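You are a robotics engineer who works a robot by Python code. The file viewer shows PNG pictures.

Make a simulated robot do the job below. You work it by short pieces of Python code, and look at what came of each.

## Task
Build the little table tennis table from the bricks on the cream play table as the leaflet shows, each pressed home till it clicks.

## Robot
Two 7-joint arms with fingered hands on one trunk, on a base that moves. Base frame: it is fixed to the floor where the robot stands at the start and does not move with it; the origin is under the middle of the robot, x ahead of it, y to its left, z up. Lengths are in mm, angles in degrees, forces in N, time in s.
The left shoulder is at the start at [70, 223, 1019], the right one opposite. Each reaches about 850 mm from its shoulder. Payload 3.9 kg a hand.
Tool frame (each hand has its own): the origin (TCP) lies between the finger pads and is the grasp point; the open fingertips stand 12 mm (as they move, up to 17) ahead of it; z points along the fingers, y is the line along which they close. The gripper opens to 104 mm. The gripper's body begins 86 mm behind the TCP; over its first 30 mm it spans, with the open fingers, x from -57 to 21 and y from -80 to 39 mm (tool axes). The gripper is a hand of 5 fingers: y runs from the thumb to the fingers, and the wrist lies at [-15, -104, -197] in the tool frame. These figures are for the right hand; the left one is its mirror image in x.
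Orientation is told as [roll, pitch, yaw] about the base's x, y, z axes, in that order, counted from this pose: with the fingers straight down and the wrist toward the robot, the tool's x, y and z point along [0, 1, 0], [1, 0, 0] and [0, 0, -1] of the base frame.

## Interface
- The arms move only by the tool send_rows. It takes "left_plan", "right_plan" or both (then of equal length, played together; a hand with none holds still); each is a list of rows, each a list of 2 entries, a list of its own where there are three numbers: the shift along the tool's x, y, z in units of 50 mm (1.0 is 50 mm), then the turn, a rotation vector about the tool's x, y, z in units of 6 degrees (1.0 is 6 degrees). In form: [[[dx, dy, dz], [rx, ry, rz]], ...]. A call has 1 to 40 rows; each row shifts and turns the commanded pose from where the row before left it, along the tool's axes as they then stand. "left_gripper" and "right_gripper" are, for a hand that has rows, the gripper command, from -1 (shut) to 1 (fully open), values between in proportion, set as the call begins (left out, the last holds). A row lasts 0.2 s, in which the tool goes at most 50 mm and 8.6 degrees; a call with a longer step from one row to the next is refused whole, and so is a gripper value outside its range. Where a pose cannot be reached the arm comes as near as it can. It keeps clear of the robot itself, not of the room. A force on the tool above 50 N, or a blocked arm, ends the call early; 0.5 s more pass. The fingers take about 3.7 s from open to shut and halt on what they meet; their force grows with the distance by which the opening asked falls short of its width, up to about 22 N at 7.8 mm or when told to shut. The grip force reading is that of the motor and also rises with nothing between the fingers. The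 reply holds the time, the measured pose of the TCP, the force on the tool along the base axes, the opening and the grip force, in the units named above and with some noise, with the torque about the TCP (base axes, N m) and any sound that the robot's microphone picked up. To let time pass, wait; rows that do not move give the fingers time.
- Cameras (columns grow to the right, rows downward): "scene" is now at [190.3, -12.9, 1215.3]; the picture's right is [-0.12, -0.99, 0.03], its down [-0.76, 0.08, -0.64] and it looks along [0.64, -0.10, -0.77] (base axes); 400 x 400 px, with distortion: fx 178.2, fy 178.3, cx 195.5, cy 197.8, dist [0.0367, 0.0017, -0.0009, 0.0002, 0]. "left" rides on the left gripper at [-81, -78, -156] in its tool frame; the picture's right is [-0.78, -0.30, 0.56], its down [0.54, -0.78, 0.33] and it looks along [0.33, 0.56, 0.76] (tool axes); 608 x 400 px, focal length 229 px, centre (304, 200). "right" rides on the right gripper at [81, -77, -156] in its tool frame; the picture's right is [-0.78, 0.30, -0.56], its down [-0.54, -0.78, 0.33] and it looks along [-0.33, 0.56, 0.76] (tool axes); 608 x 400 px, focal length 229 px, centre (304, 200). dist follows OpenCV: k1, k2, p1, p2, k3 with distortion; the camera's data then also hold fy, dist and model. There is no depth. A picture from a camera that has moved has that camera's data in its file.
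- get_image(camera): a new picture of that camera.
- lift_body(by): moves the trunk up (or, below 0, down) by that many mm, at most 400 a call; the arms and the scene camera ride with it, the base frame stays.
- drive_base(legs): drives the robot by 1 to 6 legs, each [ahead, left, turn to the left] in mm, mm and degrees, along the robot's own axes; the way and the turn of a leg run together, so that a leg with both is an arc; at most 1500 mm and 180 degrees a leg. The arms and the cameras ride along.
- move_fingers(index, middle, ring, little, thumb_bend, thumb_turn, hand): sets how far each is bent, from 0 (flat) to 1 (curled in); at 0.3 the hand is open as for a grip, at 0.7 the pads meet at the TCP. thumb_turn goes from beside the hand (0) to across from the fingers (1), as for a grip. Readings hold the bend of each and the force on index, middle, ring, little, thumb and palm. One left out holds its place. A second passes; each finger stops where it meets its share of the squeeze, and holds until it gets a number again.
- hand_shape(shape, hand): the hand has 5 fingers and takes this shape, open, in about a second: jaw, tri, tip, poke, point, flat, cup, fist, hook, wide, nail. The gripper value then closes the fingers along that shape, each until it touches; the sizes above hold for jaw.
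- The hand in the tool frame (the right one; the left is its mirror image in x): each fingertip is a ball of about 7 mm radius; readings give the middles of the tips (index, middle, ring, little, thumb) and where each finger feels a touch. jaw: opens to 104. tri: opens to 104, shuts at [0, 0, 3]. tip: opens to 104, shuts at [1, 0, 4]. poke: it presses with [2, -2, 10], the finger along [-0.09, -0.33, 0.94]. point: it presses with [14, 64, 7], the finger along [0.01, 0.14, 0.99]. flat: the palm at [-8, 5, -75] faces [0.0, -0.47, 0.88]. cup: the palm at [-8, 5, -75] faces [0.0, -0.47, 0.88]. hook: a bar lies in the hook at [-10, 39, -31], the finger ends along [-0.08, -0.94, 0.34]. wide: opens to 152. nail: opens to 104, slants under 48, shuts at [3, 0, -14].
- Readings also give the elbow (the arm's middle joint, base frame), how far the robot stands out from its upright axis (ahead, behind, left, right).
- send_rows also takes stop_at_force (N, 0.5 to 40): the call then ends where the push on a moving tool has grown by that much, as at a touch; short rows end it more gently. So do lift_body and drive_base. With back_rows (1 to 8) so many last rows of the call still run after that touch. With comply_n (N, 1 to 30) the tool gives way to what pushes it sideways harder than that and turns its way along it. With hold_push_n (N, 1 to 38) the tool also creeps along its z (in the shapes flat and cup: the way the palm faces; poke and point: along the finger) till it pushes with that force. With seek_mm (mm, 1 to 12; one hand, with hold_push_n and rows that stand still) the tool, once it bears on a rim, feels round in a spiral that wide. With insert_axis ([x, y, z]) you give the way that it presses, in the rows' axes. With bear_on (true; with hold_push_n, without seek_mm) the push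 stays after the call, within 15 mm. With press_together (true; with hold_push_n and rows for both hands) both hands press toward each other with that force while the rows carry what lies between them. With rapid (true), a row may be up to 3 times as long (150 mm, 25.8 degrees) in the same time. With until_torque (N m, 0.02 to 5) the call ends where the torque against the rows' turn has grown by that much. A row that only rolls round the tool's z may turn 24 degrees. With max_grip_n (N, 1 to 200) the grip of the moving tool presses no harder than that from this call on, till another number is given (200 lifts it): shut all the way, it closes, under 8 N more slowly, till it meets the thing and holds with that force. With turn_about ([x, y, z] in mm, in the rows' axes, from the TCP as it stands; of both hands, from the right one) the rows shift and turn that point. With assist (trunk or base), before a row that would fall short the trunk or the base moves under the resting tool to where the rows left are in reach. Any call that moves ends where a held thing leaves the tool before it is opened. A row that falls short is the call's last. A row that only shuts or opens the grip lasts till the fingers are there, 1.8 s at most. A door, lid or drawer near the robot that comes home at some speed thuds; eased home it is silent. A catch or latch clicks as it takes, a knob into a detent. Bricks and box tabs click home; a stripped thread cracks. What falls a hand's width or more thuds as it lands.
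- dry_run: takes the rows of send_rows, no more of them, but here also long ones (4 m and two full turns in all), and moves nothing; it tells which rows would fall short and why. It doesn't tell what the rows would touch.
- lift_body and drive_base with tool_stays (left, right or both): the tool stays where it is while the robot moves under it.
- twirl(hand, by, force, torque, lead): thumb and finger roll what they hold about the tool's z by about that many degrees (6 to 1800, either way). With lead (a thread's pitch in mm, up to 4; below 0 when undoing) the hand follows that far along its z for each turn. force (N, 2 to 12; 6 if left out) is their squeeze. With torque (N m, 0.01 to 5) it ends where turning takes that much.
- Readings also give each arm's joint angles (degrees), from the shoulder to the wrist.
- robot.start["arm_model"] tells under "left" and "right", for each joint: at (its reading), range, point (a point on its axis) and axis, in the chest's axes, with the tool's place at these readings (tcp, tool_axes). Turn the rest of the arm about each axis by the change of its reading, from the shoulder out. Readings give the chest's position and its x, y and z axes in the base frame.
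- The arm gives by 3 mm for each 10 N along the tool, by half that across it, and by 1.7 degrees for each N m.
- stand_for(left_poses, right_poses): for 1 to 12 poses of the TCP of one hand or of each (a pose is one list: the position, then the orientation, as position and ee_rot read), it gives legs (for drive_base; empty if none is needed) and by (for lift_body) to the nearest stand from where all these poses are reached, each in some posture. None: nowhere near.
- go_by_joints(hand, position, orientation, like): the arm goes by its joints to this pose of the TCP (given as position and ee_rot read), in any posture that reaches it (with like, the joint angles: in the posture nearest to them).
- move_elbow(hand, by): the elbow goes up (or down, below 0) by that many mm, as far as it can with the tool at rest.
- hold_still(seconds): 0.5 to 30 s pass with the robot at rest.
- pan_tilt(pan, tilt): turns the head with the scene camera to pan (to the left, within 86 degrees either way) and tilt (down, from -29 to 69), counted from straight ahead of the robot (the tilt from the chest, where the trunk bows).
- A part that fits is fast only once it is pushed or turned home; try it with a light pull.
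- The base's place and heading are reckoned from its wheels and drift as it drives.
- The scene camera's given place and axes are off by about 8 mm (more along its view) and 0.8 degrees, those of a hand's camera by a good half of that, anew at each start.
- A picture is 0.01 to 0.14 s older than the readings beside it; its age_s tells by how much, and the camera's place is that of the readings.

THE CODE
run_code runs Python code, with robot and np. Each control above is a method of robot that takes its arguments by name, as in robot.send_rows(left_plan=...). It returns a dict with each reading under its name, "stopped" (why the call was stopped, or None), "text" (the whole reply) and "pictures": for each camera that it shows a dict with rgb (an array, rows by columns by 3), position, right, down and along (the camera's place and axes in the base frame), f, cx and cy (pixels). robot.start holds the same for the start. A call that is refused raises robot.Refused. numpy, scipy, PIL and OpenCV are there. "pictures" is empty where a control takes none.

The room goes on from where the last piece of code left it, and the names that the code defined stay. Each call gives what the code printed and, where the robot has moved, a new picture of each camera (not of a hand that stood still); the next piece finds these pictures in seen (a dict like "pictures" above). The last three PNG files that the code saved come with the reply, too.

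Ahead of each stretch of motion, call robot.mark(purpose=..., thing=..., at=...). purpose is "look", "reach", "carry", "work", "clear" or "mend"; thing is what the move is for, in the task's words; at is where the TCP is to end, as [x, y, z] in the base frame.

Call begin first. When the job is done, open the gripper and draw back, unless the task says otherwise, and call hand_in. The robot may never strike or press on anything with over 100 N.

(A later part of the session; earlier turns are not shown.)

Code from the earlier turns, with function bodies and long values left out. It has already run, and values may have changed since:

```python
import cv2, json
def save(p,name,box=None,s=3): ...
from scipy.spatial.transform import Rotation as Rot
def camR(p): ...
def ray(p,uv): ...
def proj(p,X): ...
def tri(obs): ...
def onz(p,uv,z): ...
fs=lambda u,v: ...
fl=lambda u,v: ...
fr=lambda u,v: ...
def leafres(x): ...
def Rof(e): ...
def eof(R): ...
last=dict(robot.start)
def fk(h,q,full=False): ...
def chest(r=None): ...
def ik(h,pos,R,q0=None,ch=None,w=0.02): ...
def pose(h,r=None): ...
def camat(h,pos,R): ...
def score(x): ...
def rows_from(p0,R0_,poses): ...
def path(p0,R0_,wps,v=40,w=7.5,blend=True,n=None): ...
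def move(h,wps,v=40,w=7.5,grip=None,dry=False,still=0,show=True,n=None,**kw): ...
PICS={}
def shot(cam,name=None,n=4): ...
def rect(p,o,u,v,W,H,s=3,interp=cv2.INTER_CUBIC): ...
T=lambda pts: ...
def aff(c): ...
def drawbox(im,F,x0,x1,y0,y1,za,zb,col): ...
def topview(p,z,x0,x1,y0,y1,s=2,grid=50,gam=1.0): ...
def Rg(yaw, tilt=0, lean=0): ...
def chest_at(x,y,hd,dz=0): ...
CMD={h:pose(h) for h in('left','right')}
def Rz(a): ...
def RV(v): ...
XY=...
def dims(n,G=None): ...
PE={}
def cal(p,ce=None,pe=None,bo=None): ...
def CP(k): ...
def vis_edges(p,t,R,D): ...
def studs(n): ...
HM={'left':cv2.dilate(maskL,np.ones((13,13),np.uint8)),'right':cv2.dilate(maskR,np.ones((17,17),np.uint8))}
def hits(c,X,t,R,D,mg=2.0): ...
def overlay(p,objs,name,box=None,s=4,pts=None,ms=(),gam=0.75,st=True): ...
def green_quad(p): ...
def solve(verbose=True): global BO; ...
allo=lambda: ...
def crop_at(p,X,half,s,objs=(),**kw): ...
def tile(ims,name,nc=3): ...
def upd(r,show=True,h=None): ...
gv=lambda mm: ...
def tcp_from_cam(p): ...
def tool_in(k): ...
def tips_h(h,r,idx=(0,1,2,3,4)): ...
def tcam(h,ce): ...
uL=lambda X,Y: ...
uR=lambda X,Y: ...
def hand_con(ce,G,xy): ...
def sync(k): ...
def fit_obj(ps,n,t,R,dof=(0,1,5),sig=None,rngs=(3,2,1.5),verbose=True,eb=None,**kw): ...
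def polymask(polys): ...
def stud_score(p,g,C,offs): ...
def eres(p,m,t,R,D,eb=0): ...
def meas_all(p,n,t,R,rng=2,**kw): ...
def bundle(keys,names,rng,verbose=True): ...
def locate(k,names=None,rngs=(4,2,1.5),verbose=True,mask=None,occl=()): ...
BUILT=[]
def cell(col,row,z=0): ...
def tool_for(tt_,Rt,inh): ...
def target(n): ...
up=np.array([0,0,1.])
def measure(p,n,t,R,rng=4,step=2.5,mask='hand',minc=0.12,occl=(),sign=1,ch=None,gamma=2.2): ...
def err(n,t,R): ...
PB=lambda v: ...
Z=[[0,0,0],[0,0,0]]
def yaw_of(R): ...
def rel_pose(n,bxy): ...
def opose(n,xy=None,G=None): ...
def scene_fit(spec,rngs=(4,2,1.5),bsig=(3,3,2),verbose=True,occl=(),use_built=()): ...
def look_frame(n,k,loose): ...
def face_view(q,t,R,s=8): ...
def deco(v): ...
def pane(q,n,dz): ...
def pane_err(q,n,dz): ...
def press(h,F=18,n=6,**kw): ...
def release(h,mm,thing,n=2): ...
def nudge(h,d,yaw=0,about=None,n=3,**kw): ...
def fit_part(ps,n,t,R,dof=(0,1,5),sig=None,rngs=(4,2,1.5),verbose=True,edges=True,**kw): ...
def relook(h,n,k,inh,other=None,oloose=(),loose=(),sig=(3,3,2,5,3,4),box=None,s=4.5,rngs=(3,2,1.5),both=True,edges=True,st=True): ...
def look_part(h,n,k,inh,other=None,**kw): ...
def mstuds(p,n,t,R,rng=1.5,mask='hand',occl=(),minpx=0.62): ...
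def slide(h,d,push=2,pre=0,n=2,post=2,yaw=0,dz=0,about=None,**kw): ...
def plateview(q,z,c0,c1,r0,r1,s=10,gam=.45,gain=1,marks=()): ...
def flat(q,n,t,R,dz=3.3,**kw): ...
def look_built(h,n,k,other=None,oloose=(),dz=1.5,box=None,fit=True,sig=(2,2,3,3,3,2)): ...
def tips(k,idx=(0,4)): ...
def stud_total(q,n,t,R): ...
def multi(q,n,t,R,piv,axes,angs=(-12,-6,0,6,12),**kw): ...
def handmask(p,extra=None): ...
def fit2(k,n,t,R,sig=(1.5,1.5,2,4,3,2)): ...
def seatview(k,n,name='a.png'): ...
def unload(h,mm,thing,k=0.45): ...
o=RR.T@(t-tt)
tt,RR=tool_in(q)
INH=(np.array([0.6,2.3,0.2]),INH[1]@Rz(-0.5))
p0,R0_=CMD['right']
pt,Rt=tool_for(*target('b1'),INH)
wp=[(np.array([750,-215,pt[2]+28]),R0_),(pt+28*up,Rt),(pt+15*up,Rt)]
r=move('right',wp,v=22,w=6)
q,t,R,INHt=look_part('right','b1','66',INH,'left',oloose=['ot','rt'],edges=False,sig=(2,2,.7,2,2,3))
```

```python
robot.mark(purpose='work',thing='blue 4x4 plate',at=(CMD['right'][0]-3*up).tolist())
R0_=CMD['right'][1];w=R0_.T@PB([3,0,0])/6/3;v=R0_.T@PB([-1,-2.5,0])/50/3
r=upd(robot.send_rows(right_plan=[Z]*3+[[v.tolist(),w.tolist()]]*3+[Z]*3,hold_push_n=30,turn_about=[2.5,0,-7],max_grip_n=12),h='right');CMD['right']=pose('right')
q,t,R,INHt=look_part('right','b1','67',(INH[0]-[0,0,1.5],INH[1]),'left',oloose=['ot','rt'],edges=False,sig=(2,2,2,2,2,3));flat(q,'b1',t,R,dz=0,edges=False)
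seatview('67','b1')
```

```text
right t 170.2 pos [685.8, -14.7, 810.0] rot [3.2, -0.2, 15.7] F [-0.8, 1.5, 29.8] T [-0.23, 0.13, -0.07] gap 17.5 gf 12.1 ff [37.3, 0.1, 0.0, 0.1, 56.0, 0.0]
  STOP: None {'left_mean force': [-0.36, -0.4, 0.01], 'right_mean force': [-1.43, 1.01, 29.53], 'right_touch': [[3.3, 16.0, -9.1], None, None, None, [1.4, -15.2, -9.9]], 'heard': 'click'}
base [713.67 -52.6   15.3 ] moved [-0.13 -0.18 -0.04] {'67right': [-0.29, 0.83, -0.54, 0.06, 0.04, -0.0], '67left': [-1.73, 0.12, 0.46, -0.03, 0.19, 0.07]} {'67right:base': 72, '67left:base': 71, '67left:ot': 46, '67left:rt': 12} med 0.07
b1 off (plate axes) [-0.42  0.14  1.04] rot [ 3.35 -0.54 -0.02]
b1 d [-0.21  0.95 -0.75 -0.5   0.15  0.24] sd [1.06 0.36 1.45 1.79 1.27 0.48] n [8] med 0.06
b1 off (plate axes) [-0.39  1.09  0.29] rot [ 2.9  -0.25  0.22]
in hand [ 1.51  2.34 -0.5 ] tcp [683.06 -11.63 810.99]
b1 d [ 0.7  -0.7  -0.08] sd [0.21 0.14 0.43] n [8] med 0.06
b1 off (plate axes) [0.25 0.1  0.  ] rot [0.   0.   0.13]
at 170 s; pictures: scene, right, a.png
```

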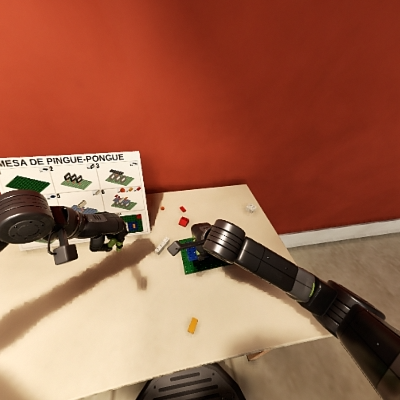

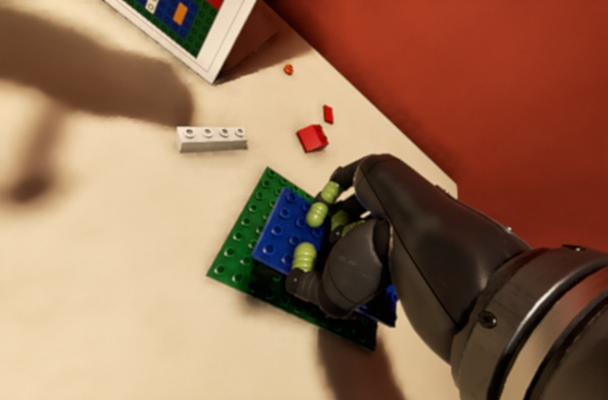

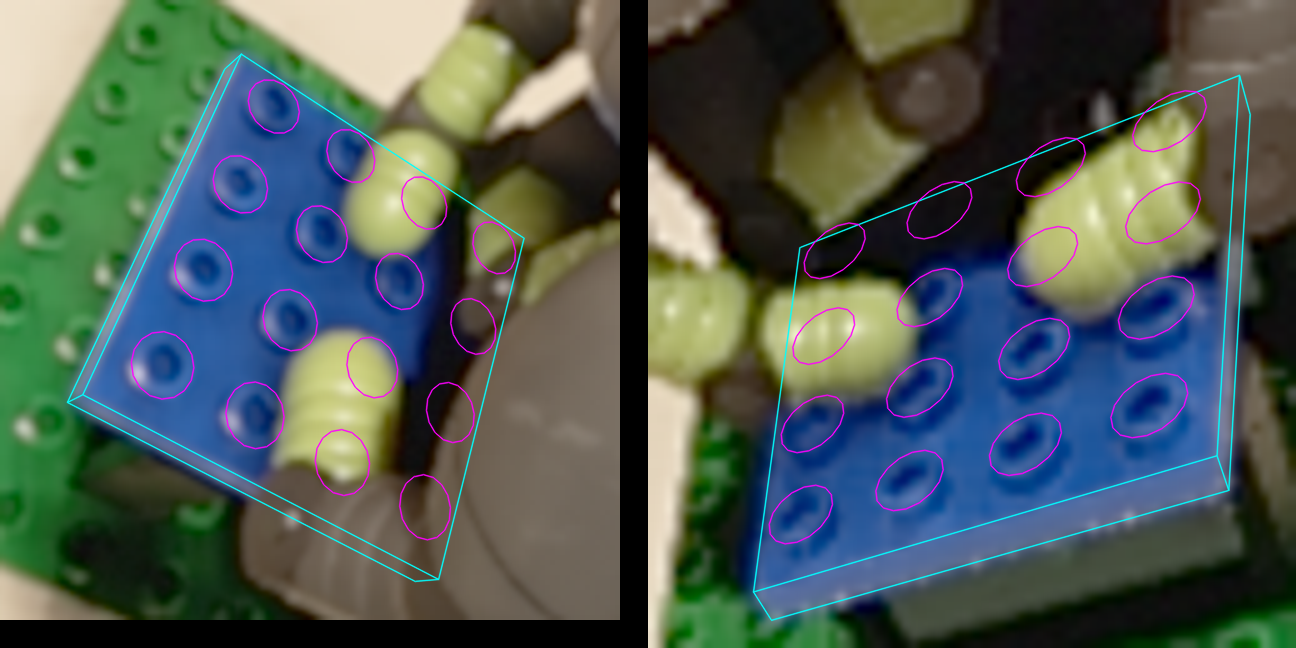

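```python
BUILT.append('b1');sync(q)
unload('right',20,'blue 4x4 plate',k=0.52)
p0,R0_=CMD['right'];RP=(np.array([600,-235,810.]),Rg(48))
r=move('right',[(p0+10*up,R0_)],v=8);assert max(last['right_finger forces'])<0.8
wp=[(p0+24*up,R0_),(np.array([640,-170,835]),Rg(36)),RP]
r=move('right',wp,v=32,dry=True);assert 'every row' in r['text']
robot.mark(purpose='clear',thing='blue 4x4 plate',at=RP[0].tolist())
move('right',wp,v=32)
ps=[CP(k) for k in('57right','65right','21right')]
for p_ in ps:p_['mask']=HM['right']
t,R,ms=fit_part(ps,'w4',*opose('w4'),rngs=(4,4,2,1.5));XY['w4']=np.array([t[0],t[1],yaw_of(R)]);print(XY['w4'])
Rt=Rg(XY['w4'][2]);g1=t+13.5*up
robot.mark(purpose='reach',thing='white 1x4 brick',at=g1.tolist())
upd(robot.hand_shape(shape='tip',hand='left'),h='left')
CMD['left']=tool_in(CP('66left'))
move('left',[(g1+50*up,Rt),(g1+14*up,Rt)],v=25,grip=gv(80),max_grip_n=200);print(last['left_fingertips'])
for c in('right','left'): shot(c,'68'+c,16);PICS['68'+c]['mask']=handmask(PICS['68'+c])
qr,q=scene_fit({'68right':['base','ot'],'68left':['base','rt']},rngs=(6,3,2,1.5));tt,RR=tool_in(q)
t,R,ms=fit_part([q],'w4',*opose('w4'),rngs=(4,2,1.5));print(RR.T@(t-tt),yaw_of(R)-eof(RR)[2])
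overlay(q,[('w4',t,R)],'a.png',(240,150,400,340),5,pts=tips(q),gam=1,ms=ms)
```

```text
sync right [-2.74  3.07  0.99] [-0.03  0.24  0.13]
right t 171.3 pos [685.3, -15.1, 812.3] rot [3.1, 0.6, 15.7] F [-0.7, 1.1, 3.3] T [0.01, -0.04, 0.0] gap 20.3 gf 0.2 ff [5.4, 0.1, 0.0, 0.1, 1.4, 0.1]
  STOP: None {'left_mean force': [0.01, -0.01, -0.09], 'right_mean force': [-0.29, 1.0, 3.63], 'right_touch': [[2.3, 18.8, -8.6], None, None, None, [0.4, -22.0, -10.0]]}
right t 172.5 pos [684.4, -15.2, 820.7] rot [3.1, 0.7, 15.7] F [0.0, -0.6, 0.5] T [0.02, -0.02, 0.03] gap 21.3 gf 0.1 ff [0.0, 0.0, 0.0, 0.0, 0.0, 0.0]
every row is in reach
right fingertips at the last pose, as now bent (base frame): [[613.0, -224.0, 824.0], [608.0, -246.0, 860.0], [618.0, -261.0, 869.0], [625.0, -269.0, 875.0], [590.0, -251.0, 825.0]]
right t 175.7 pos [603.0, -240.9, 809.2] rot [0.1, 0.3, 47.8] F [0.3, -0.3, -0.1] T [0.02, 0.04, 0.02] gap 21.0 gf 0.1 ff [0.0, 0.0, 0.0, 0.0, 0.0, 0.0]
w4 d [0.32 5.04 0.9 ] sd [0.11 0.09 0.33] n [8, 8, 8] med 0.16
[722.32 111.04 -29.1 ]
left t 176.6 pos [641.4, 205.1, 882.5] rot [-0.3, 1.5, -42.2] F [0.5, 0.8, 0.1] T [0.0, -0.05, -0.01] gap 90.7 gf 0.0 ff [0.1, 0.0, 0.0, 0.0, 0.1, 0.0]
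left t 179.4 pos [722.1, 110.0, 789.2] rot [0.6, -0.1, -29.2] F [-0.5, 0.2, -0.3] T [-0.01, 0.0, 0.0] gap 79.8 gf 0.0 ff [0.1, 0.0, 0.0, 0.0, 0.1, 0.0]
[[0.3, 46.6, 4.3], [8.9, -3.1, -47.0], [25.3, -6.8, -55.0], [35.9, -7.7, -61.7], [0.4, -47.6, 2.2]]
base [712.61 -55.53  15.06] moved [-1.06 -2.93 -0.24] {'68right': [-1.12, -1.54, -0.16, -0.02, -0.07, 0.06], '68left': [-2.24, -0.7, -1.1, -0.03, -0.05, 0.05]} {'68right:base': 53, '68right:ot': 47, '68left:base': 139, '68left:rt': 17} med 0.09
w4 d [ 0.18 -0.24  0.3 ] sd [0.15 0.13 0.44] n [8] med 0.06
[ 1.68 -0.26 28.  ] 0.533810481025327
at 179 s; pictures: scene, right, left, a.png
```

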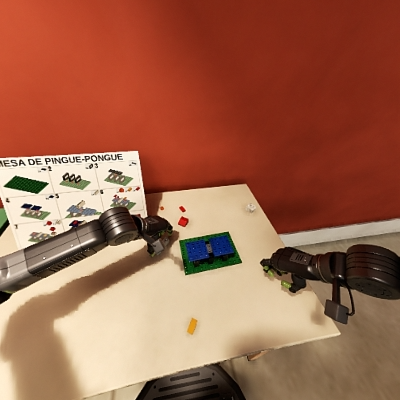

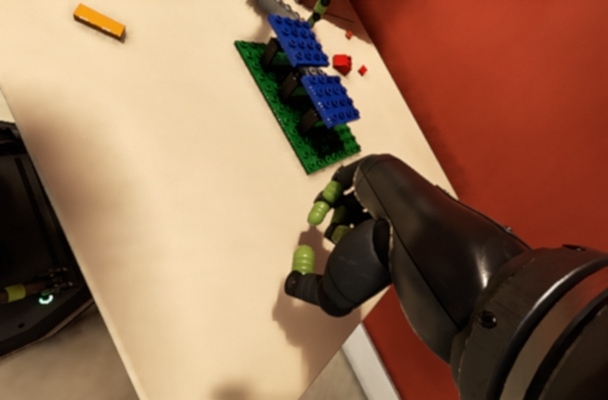

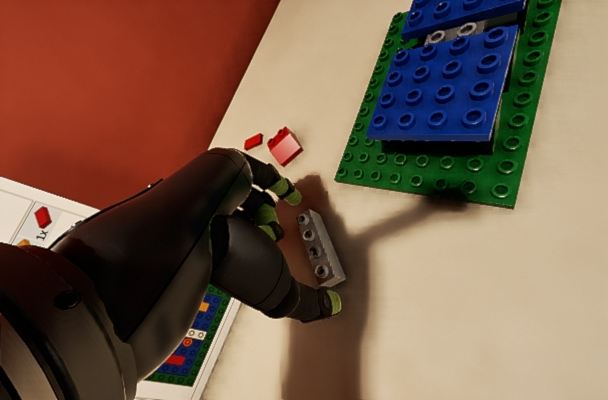

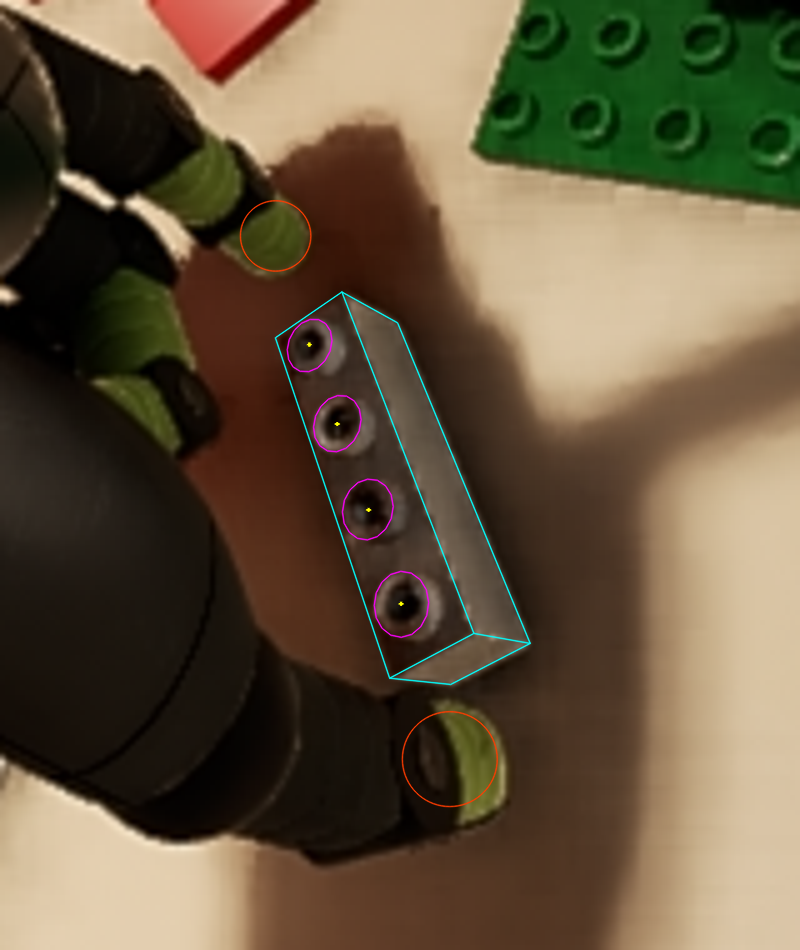

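```python
XY['w4']=np.array([t[0],t[1],yaw_of(R)]);sync(q);Rt=Rg(yaw_of(R));g1=t-Rt@[0.3,-0.5,15]
move('left',[(g1,Rt)],n=2)
upd(robot.send_rows(left_plan=[Z]*4,left_gripper=-1),h='left');print(last['left_fingertips'])
shot('left','69left',16);PICS['69left']['mask']=handmask(PICS['69left']);q=locate('69left',['base','rt']);tt,RR=tool_in(q)
t,R,ms=fit_part([q],'w4',*opose('w4'),rngs=(4,2,1.5));INH=(RR.T@(t-tt),RR.T@R);print(INH[0],yaw_of(R)-eof(RR)[2])
overlay(q,[('w4',t,R)],'b.png',(240,150,400,340),3,pts=tips(q),gam=.7,ms=ms)
assert 50<last['left_finger_gap']<64 and last['left_finger forces'][0]>12
sync(q);p0,R0_=CMD['left'];pt,Rt=tool_for(*target('w4'),INH);print(pt,eof(Rt))
wp=[(np.r_[p0[:2],pt[2]+24]+[0,-15,0],Rg(-18)),(pt+30*up,Rt),(pt+17*up,Rt)]
r=move('left',wp+[(pt-10*up,Rt)],v=25,w=7,dry=True);assert 'every row' in r['text']
robot.mark(purpose='carry',thing='white 1x4 brick',at=pt.tolist())
move('left',wp,v=25,w=7)
q,t,R,INHt=look_part('left','w4','70',INH,'right',oloose=['ot'],edges=False,sig=(2,2,.5,1.5,1,3))
```

```text
sync left [-0.59 -1.99  0.49] [ 0.31 -0.36 -0.23]
left t 180.2 pos [722.9, 111.8, 776.0] rot [0.0, 0.3, -28.3] F [0.1, 1.0, 0.2] T [0.0, 0.01, -0.01] gap 79.8 gf 0.1 ff [0.0, 0.0, 0.0, 0.0, 0.1, 0.0]
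left t 182.5 pos [722.9, 111.7, 776.2] rot [0.0, 0.3, -28.3] F [0.1, -0.1, 0.0] T [-0.06, 0.01, 0.02] gap 53.8 gf 22.1 ff [21.8, 0.1, 0.0, 0.1, 21.8, 0.1]
  STOP: None {'left_mean force': [0.06, -0.01, -0.05], 'left_touch': [[-0.7, 30.9, 4.6], None, None, None, [0.3, -32.7, 2.8]], 'right_mean force': [0.06, -0.01, 0.05]}
[[-1.6, 34.7, 3.5], [9.0, -3.2, -58.0], [24.8, -6.3, -63.5], [37.3, -6.2, -69.5], [0.2, -37.8, 2.9]]
69left pe [-1.33 -0.42 -0.76  0.08 -0.09  0.1 ] {'base': 136, 'rt': 20} med 0.11
w4 d [-0.77 -0.35 -1.47] sd [0.23 0.22 1.42] n [4] med 0.05
[-1.02 -1.08 14.96] -1.9420613838073244
sync left [ 0.44  0.57 -0.05] [-0.11  0.23  0.47]
[695.84 -50.61 826.23] [-0.21  0.15 17.  ]
every row is in reach
left fingertips at the last pose, as now bent (base frame): [[729.0, -41.0, 813.0], [691.0, -42.0, 875.0], [683.0, -27.0, 881.0], [680.0, -16.0, 887.0], [660.0, -61.0, 814.0]]
left t 185.1 pos [698.3, -47.8, 842.8] rot [-0.2, 0.1, 17.1] F [0.8, -0.3, 0.1] T [0.01, 0.01, -0.02] gap 53.1 gf 22.1 ff [21.2, 0.1, 0.0, 0.1, 21.1, 0.0]
  STOP: None {'left_touch': [[-1.3, 30.5, 5.0], None, None, None, [0.6, -32.5, 3.4]]}
base [711.9  -55.61  15.04] moved [-0.71 -0.08 -0.02] {'70left': [-1.57, -1.18, 0.25, 0.11, 0.12, 0.11], '70right': [-1.1, -1.58, -0.18, -0.05, -0.04, 0.06]} {'70left:base': 117, '70left:b2': 30, '70right:base': 48, '70right:ot': 47} med 0.18
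w4 off (plate axes) [ 2.84  1.5  16.3 ] rot [-0.05 -0.05  0.04]
w4 d [-0.43  0.63  0.07  0.2  -0.46  2.96] sd [0.33 0.51 0.49 1.46 0.94 1.33] n [4] med 0.1
w4 off (plate axes) [ 2.66  2.23 16.37] rot [ 0.02 -0.54  3.  ]
in hand [-0.28 -1.23 14.89] tcp [697.46 -48.48 842.53]
at 185 s; pictures: scene, left, b.png, a.png
```

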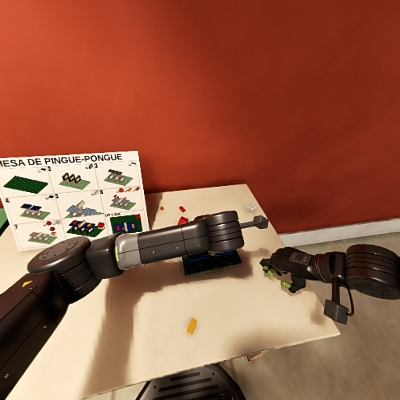

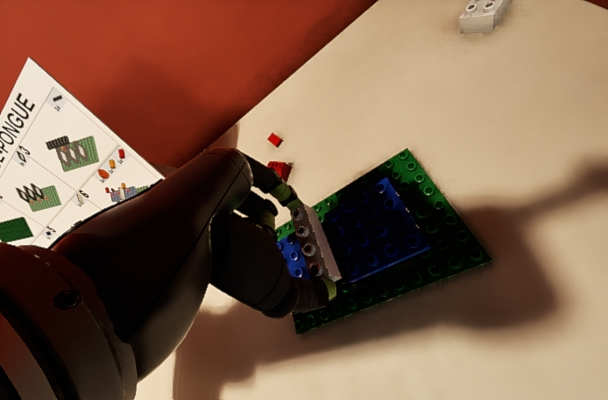

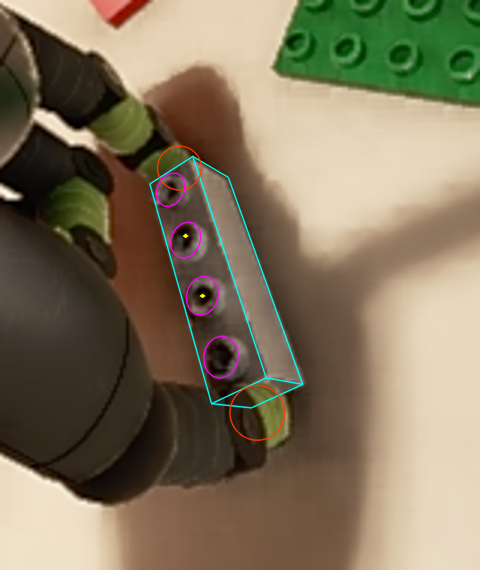

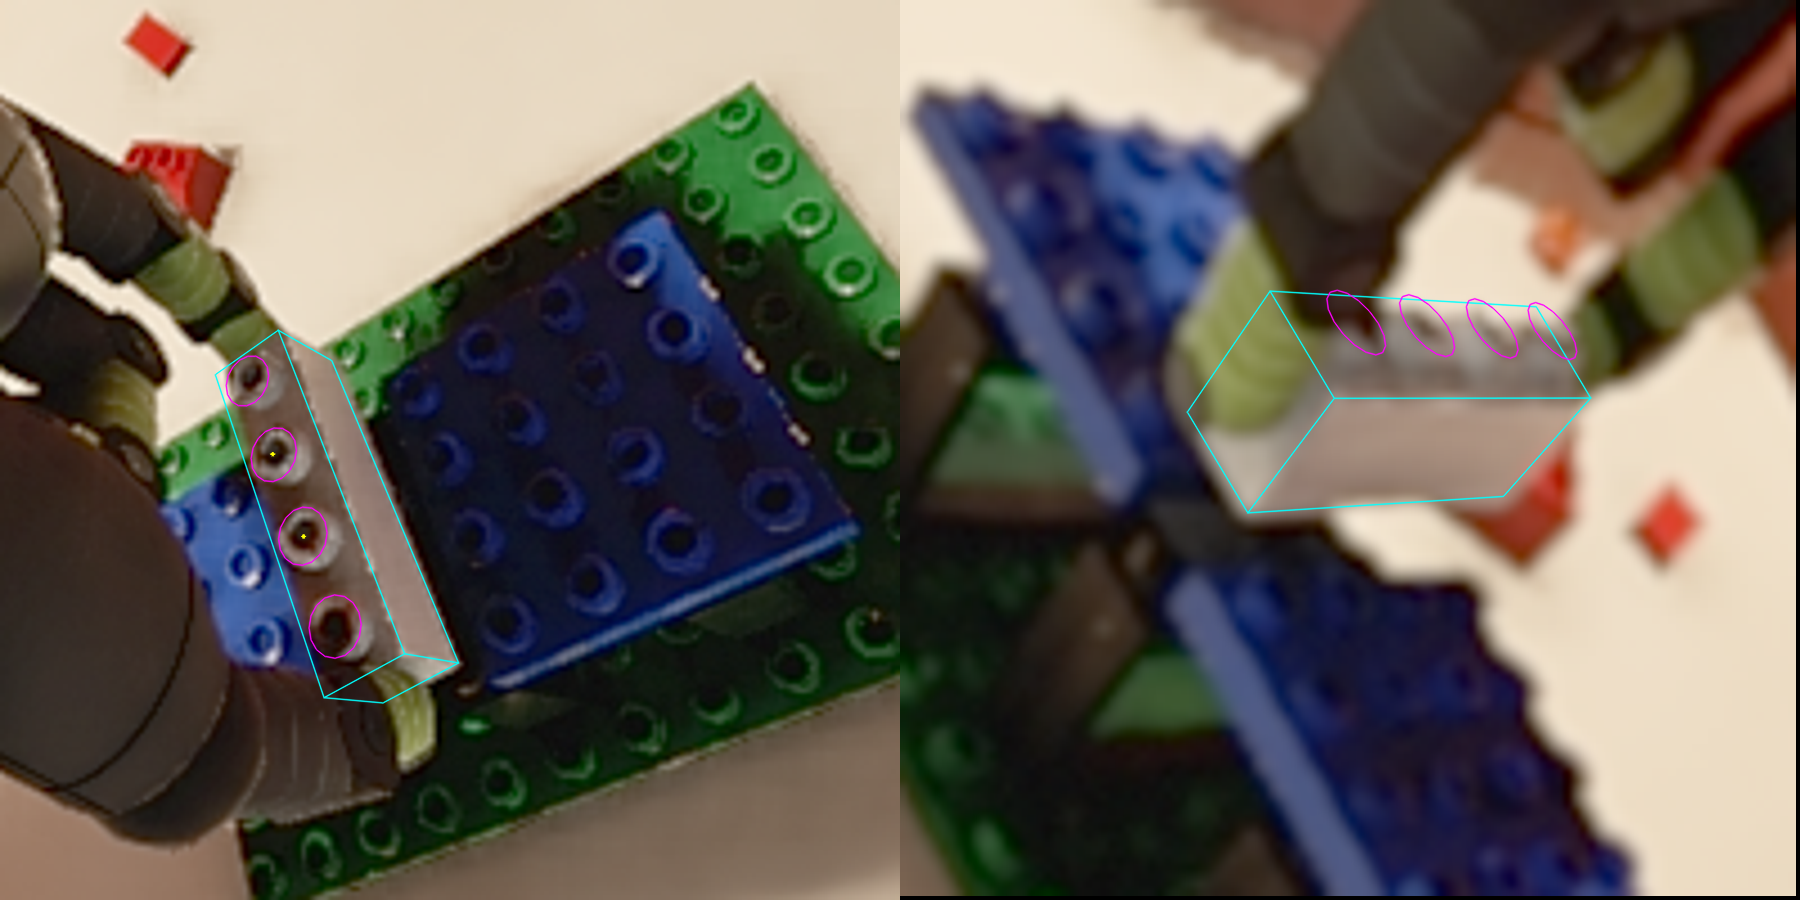

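```python
def meas_all(p,n,t,R,rng=2,**kw):
    k2={k:v for k,v in kw.items() if k in('mask','occl')}
    if 'mask' in p:kw={**kw,'mask':p['mask']}
    a=measure(p,n,t,R,rng=rng,**kw) if (n not in('w4','w2','sl') or 'sign' in kw) else np.zeros((0,7))
    return np.r_[a,mstuds(p,n,t,R,rng=min(3.5,max(1.25,rng*.75)),**k2)] if n not in'ABC' else a
q68,=scene_fit({'68left':['base']});fit_part([q68],'b1',*opose('b1'),dof=(0,1,2,5),edges=False,rngs=(2,1.5));fit_part([q68],'b1',*opose('b1'),dof=(0,1,5),edges=False,rngs=(2,1.5))
tt,RR=tool_in(CP('70left'));oc=[(tt+RR@INH[0],RR@INH[1],dims('w4')+[4,4,0]),(tt+RR@[0,-10,0],RR@np.diag([1,-1,-1]),np.array([30,110,150.]))]
q,qr=scene_fit({'70left':['base'],'70right':['base','ot']},occl=oc)
fit_part([q],'b2',*opose('b2'),dof=(0,1,2,5),edges=False,rngs=(2,1.5));_,_,ms0=fit_part([q],'b2',*opose('b2'),dof=(0,1,5),edges=False,rngs=(2,1.5))
def fingermask(qo,q):
    m=np.zeros((400,608),np.uint8);(a,_),(b,_)=tips(q);tt,RR=tool_in(q);nl=q['read'][q['cam']+'_shape']=='nail'
    for c,d,w in((a,a+RR@([0,25,-25] if nl else[0,8,-30]),15),(b,b+RR@([0,-22,-14] if nl else[0,-4,-30]),20)):
        u,v=proj(qo,[c,d]);cv2.line(m,tuple(np.int32(u)),tuple(np.int32(v)),1,int(w*1.15*229/((c-qo['position'])@qo['along'])))
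    return m
def w4fit(q,qr,inh):
    q['mask']=handmask(q);qr['mask']=fingermask(qr,q);tt,RR=tool_in(q)
    t,R,ms=fit_part([q],'w4',tt+RR@inh[0],RR@inh[1],dof=(0,1,5),sign=0,rngs=(3,2,1.5));err('w4',t,R)
    t2,R2,ms=fit_part([q,qr],'w4',t,R,dof=range(6),sig=(1,1,.5,2,1,1),sign=0,rngs=(2,1.5));err('w4',t2,R2)
    tile([overlay(q,[('w4',t2,R2),('b2',*opose('b2'))],None,(270,160,440,320),5.5,gam=.5,ms=ms[:1]),crop_at(qr,t,50,9,objs=[('w4',t2,R2),('b2',*opose('b2')),('b1',*opose('b1'))],gam=.5,ms=ms[1:],st=False)],'a.png')
    return t2,R2,(RR.T@(t2-tt),RR.T@R2)
t,R,INHt=w4fit(q,qr,(INH[0]+[.5,0,0],INH[1]@Rz(1)))
```

```text
base [714.49 -54.97  14.98] moved [ 2.59  0.64 -0.06] {'68left': [-0.29, -0.07, -1.16, -0.02, -0.08, -0.01]} {'68left:base': 139} med 0.11
b1 d [-0.22  0.47  0.69  0.1 ] sd [0.11 0.16 0.2  0.1 ] n [32] med 0.05
b1 d [ 0.13 -0.07  0.09] sd [0.05 0.05 0.11] n [32] med 0.12
base [712.07 -55.77  15.04] moved [-2.41 -0.8   0.06] {'70left': [-1.84, -0.73, 0.95, -0.03, 0.08, 0.11], '70right': [-1.11, -1.77, 0.0, -0.05, -0.04, 0.06]} {'70left:base': 115, '70right:base': 48, '70right:ot': 46} med 0.14
b2 d [-0.86  0.13  2.04  0.15] sd [0.21 0.19 0.6  0.19] n [30] med 0.17
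b2 d [-0.17  0.7   0.19] sd [0.09 0.07 0.2 ] n [30] med 0.16
w4 d [-0.4  -0.67  0.27] sd [0.16 0.07 0.15] n [50] med 0.15
w4 off (plate axes) [ 1.99  1.75 16.8 ] rot [-0.2  -0.05  1.32]
w4 d [ 0.95  0.72 -1.02  0.24 -0.64 -0.33] sd [0.29 0.21 0.25 0.54 0.37 0.21] n [50, 19] med 0.17
w4 off (plate axes) [ 3.21  2.22 15.77] rot [-0.14 -0.73  0.99]
at 185 s; pictures: a.png
```

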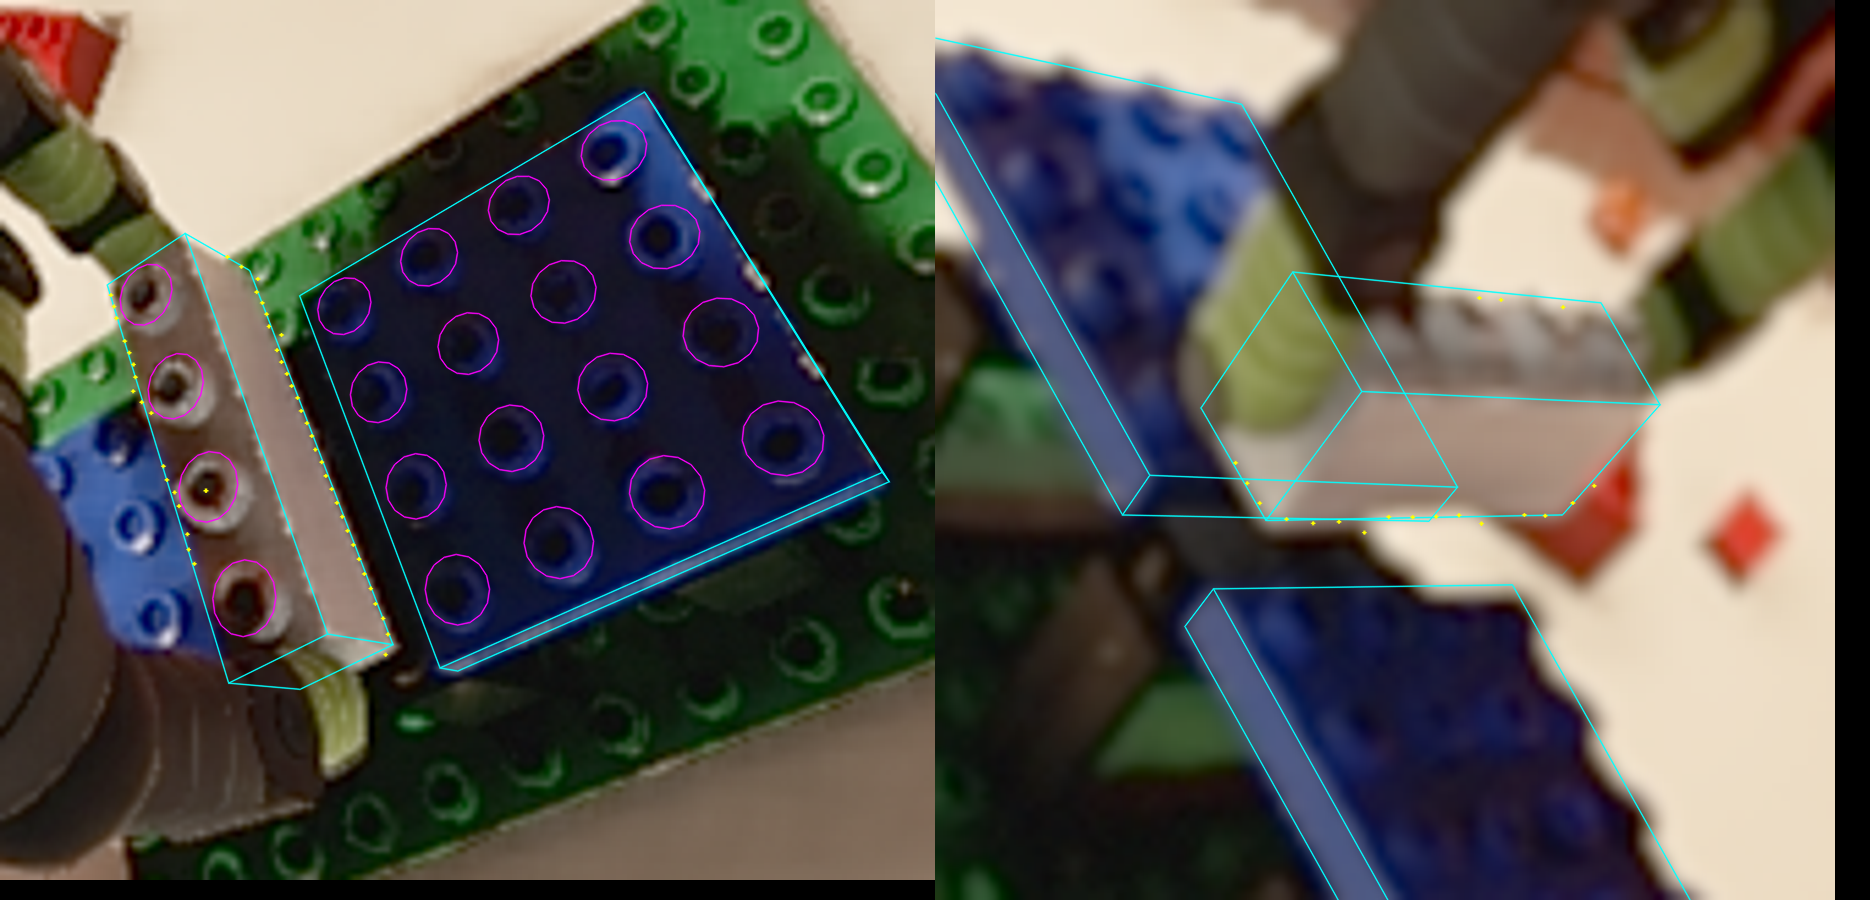

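```python
sync(q);slide('left',(-2.1,-1.6),yaw=-1.1,dz=-5,n=2,post=6,push=2)
def look_w4(k,inh):
    for c in('left','right'):shot(c,k+c,20)
    p=PICS[k+'left'];p['mask']=handmask(p,[('w4',*inh)]);PICS[k+'right']['mask']=handmask(PICS[k+'right'])
    tt,RR=tool_in(cal(p));oc=[(tt+RR@inh[0],RR@inh[1],dims('w4')+[4,4,0]),(tt+RR@[0,-10,0],RR@np.diag([1,-1,-1]),np.array([30,110,150.]))]
    q,qr=scene_fit({k+'left':['base'],k+'right':['base','ot']},occl=oc,rngs=(6,3,2,1.5));return (q,*w4fit(q,qr,inh))
INH=(INH[0]+[-.1,-.3,0],INH[1]@Rz(1.2))
q,t,R,INHt=look_w4('71',INH)
```

```text
sync left [ 1.45  2.21 -0.2 ] [-0.18 -0.1   0.03]
left t 187.0 pos [696.1, -50.2, 832.8] rot [-0.2, 0.3, 15.8] F [0.1, 0.7, 0.4] T [-0.01, 0.03, -0.03] gap 53.1 gf 21.7 ff [21.2, 0.0, 0.1, 0.0, 21.2, 0.1]
  STOP: None {'left_mean force': [-0.24, -0.16, -0.09], 'left_touch': [[-0.9, 31.4, 3.8], None, None, None, [0.3, -32.9, 3.2]], 'right_mean force': [-0.03, 0.01, -0.13]}
base [711.88 -55.88  15.04] moved [-0.2  -0.12 -0.  ] {'71left': [-1.66, 0.05, 1.65, 0.02, 0.06, 0.11], '71right': [-1.13, -1.68, 0.02, -0.02, -0.01, 0.02]} {'71left:base': 110, '71right:base': 47, '71right:ot': 46} med 0.12
w4 d [-0.19  0.63  0.38] sd [0.17 0.07 0.17] n [48] med 0.17
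w4 off (plate axes) [-0.41  0.96  5.33] rot [-0.22  0.06  0.33]
w4 d [-0.04 -0.17 -0.04  1.96 -0.03 -0.33] sd [0.23 0.2  0.27 0.57 0.44 0.23] n [49, 19] med 0.15
w4 off (plate axes) [-0.4   1.12  5.29] rot [ 1.66 -0.49  0.  ]
at 187 s; pictures: scene, left, a.png
```

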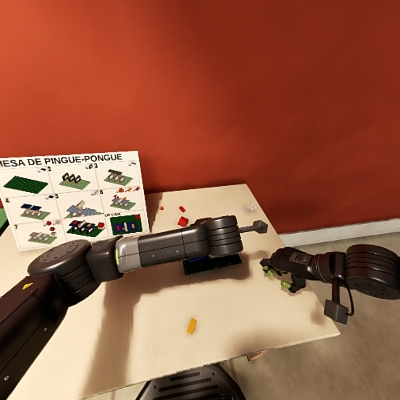

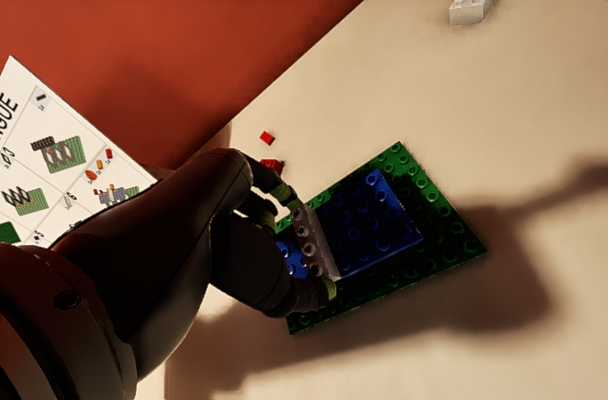

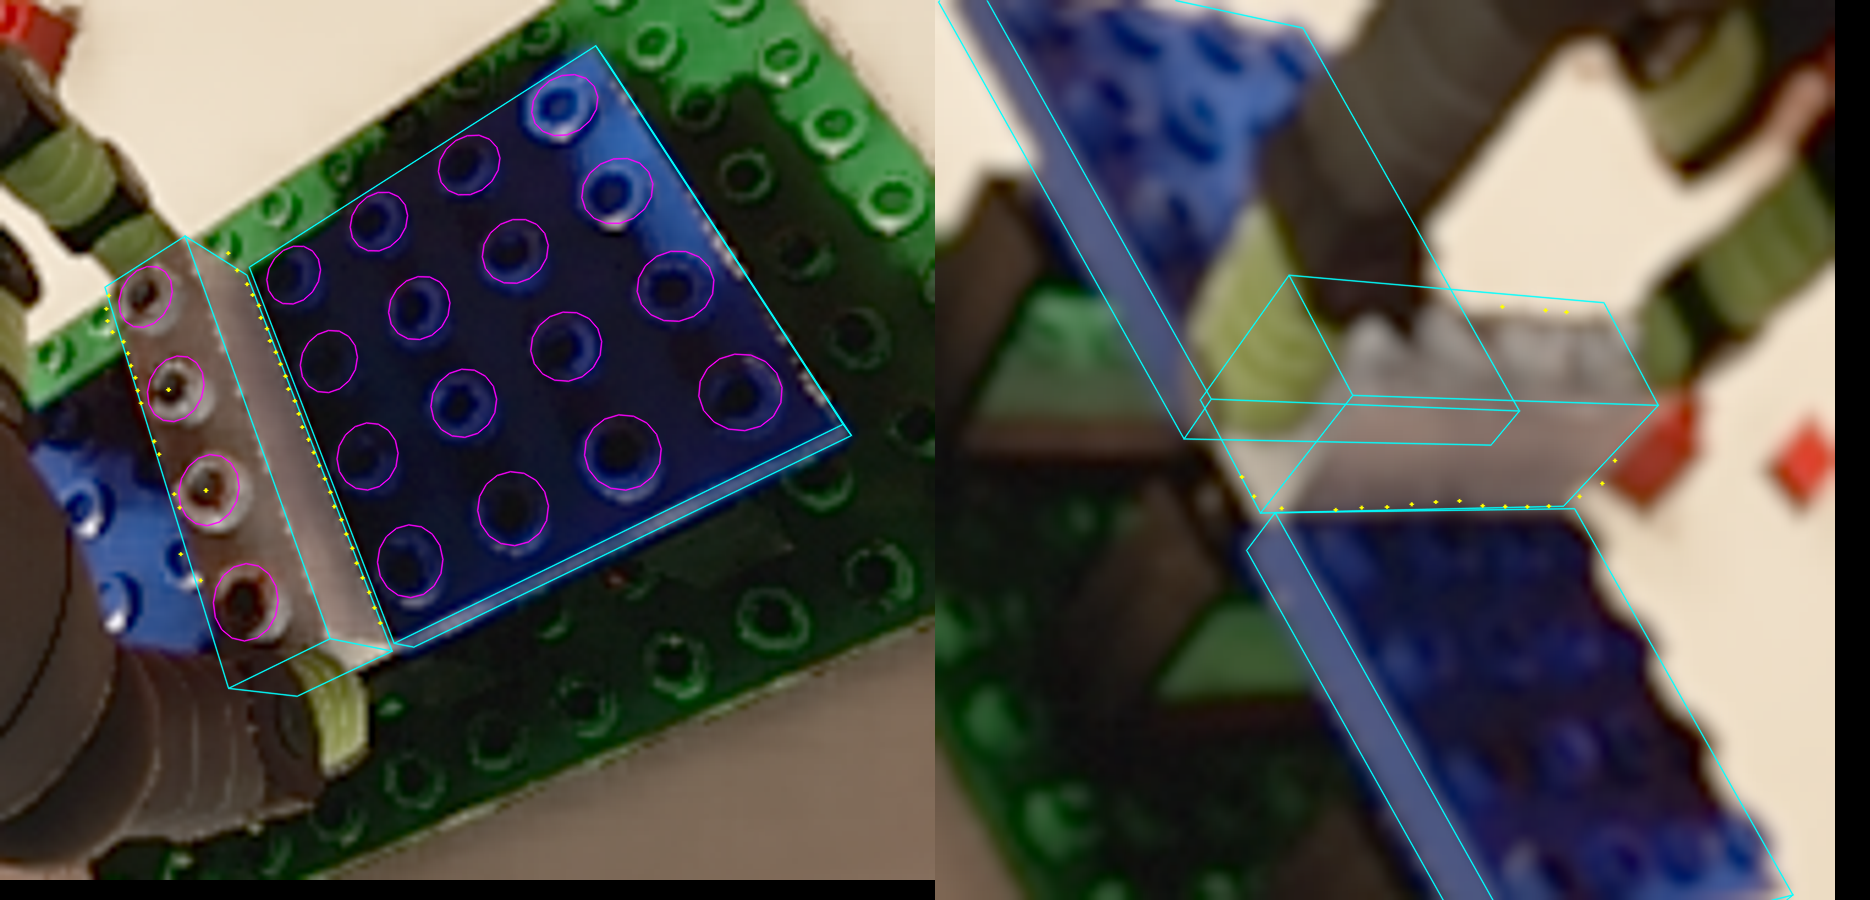

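```python
slide('left',(0.3,0),n=1,post=3,push=3)
q,t,R,INHt=look_w4('72',INH);tt,RR=tool_in(q);err('w4',tt+RR@INH[0],RR@INH[1])
```

```text
left t 188.0 pos [696.3, -49.7, 830.0] rot [-0.3, 0.2, 15.8] F [0.9, 0.5, 3.3] T [0.0, 0.0, -0.05] gap 53.1 gf 22.0 ff [21.5, 0.0, 0.0, 0.0, 21.1, 0.1]
  STOP: None {'left_mean force': [-0.12, 0.13, 1.95], 'left_touch': [[-0.2, 30.7, 4.2], None, None, None, [-0.8, -32.6, 3.5]], 'right_mean force': [-0.26, -0.32, -0.5]}
base [711.86 -55.35  15.09] moved [-0.01  0.54  0.06] {'72left': [-1.72, -0.83, 1.68, -0.02, 0.05, 0.11], '72right': [-1.1, -1.44, -0.14, -0.04, -0.03, 0.05]} {'72left:base': 113, '72right:base': 47, '72right:ot': 45} med 0.12
w4 d [0.1  1.38 0.15] sd [0.21 0.08 0.17] n [44] med 0.17
w4 off (plate axes) [-0.12  1.84  3.62] rot [-0.27 -0.1   0.1 ]
w4 d [-0.36 -0.77  0.51  4.18  0.17 -0.32] sd [0.29 0.24 0.33 0.61 0.64 0.31] n [46, 11] med 0.22
w4 off (plate axes) [-0.52  1.88  4.16] rot [ 3.81 -1.03 -0.23]
w4 off (plate axes) [-0.58  0.54  3.62] rot [-0.27 -0.1  -0.05]
at 188 s; pictures: scene, a.png
```

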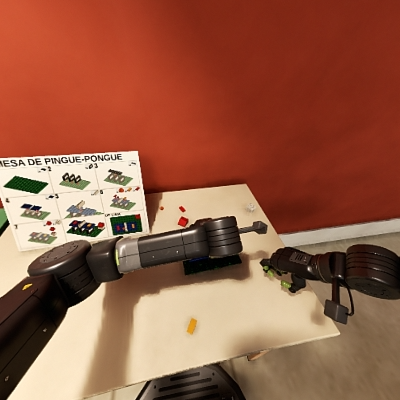

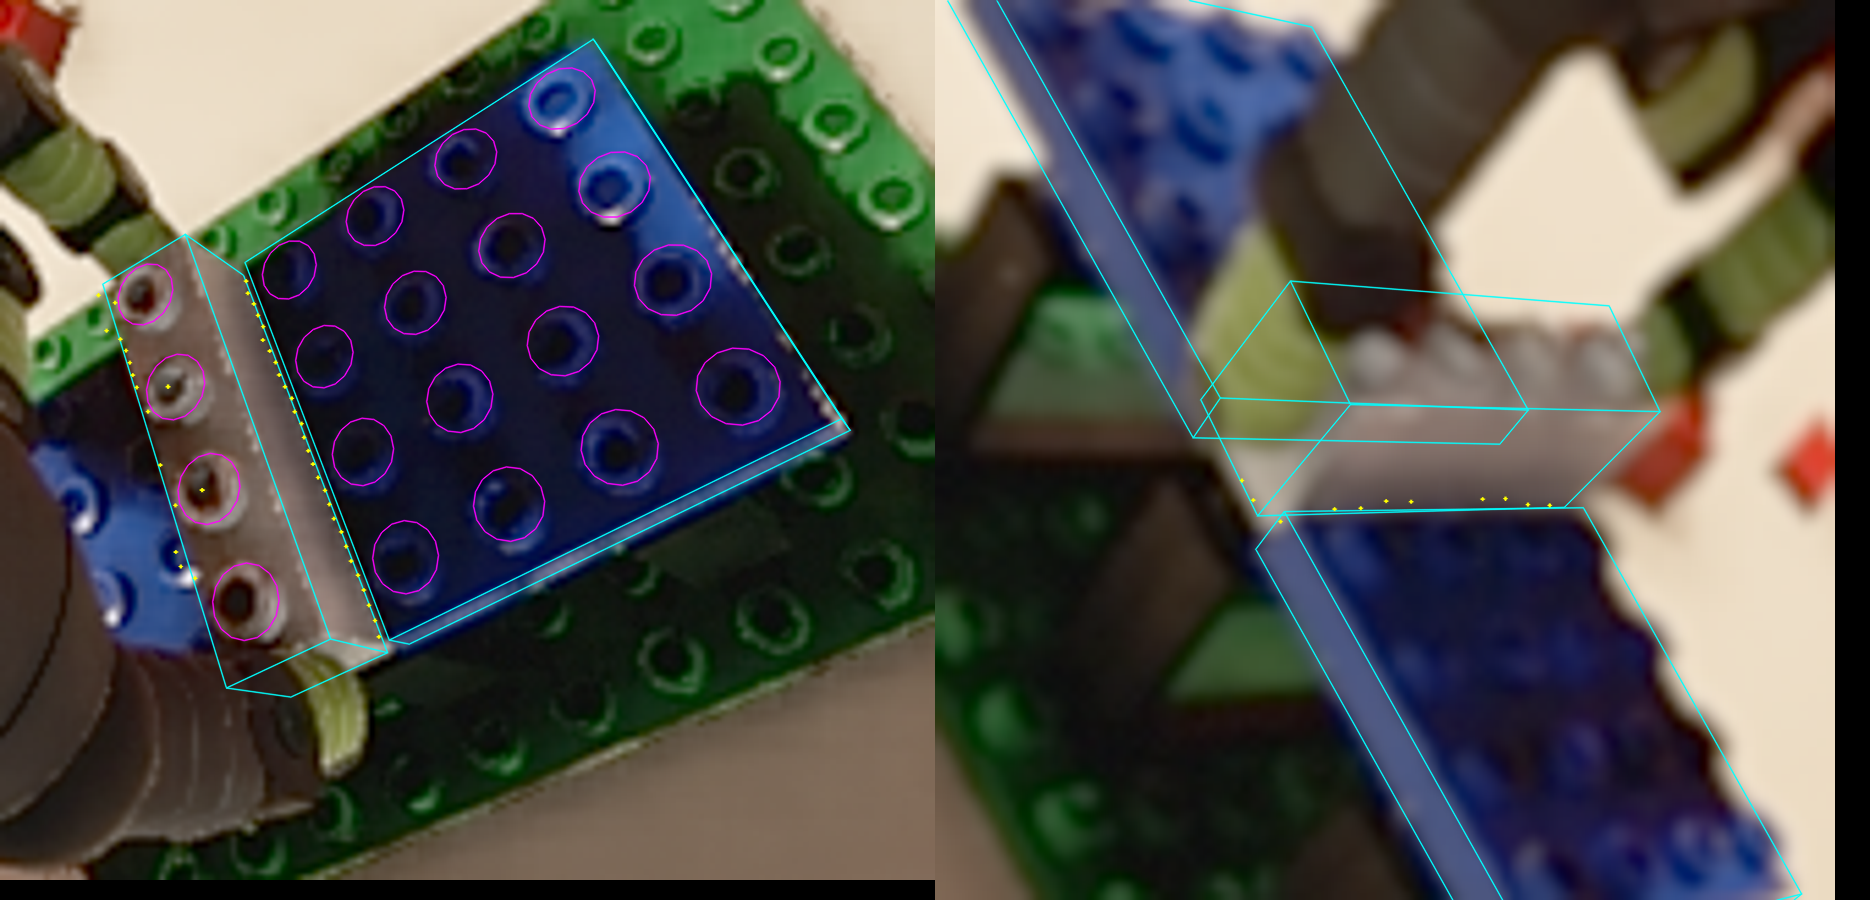

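```python
robot.mark(purpose='work',thing='white 1x4 brick',at=(CMD['left'][0]-3*up).tolist())
r=press('left',14,6)
q,t,R,INHt=look_w4('73',INH);tt,RR=tool_in(q);err('w4',tt+RR@INH[0],RR@INH[1])
sync(q);p0,R0_=CMD['left'];t,R=opose('ot')
for ya in(XY['ot'][2],XY['ot'][2]-90):
    print(ya);move('left',[(p0+35*up,R0_),(t+70*up,Rg(ya)),(t-7*up,Rg(ya))],v=30,dry=True)
```

```text
left t 189.4 pos [695.2, -50.2, 826.3] rot [-0.5, -0.1, 15.8] F [-0.8, 0.4, 13.9] T [-0.02, 0.11, 0.03] gap 53.3 gf 22.0 ff [22.0, 0.1, 0.0, 0.0, 22.0, 0.0]
  STOP: None {'left_mean force': [-0.61, 0.52, 8.88], 'left_touch': [[-0.6, 30.7, 3.6], None, None, None, [-0.3, -32.5, 3.1]], 'right_mean force': [-0.28, -0.07, 0.09], 'heard': 'click'}
base [711.96 -55.42  15.08] moved [ 0.09 -0.07 -0.02] {'73left': [-1.7, -0.49, 0.14, -0.04, 0.1, 0.12], '73right': [-0.18, -1.48, -0.23, -0.04, -0.06, -0.01]} {'73left:base': 114, '73right:base': 48, '73right:ot': 44} med 0.14
w4 d [1.   1.14 5.27] sd [0.16 0.1  0.3 ] n [27] med 0.3
w4 off (plate axes) [ 0.76  0.75 -0.16] rot [-0.42 -0.26  5.2 ]
w4 d [-0.1   0.84  0.09  5.12  0.43 -1.72] sd [0.21 0.24 0.34 0.74 0.59 0.44] n [34, 9] med 0.42
w4 off (plate axes) [ 1.04  2.43 -0.04] rot [ 4.59 -1.4   3.47]
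w4 off (plate axes) [-0.52 -0.09 -0.16] rot [-0.43 -0.24 -0.07]
sync left [-0.29 -0.28 -0.23] [-0.14 -0.03 -0.05]
-20.87243796898807
every row is in reach
left fingertips at the last pose, as now bent (base frame): [[529.0, -20.0, 743.0], [499.0, 1.0, 806.0], [502.0, 17.0, 812.0], [506.0, 28.0, 818.0], [462.0, 6.0, 744.0]]
-110.87243796898807
every row is in reach
left fingertips at the last pose, as now bent (base frame): [[486.0, -40.0, 742.0], [507.0, -9.0, 806.0], [523.0, -12.0, 812.0], [534.0, -17.0, 817.0], [511.0, 28.0, 744.0]]
at 189 s; pictures: scene, left, a.png
```

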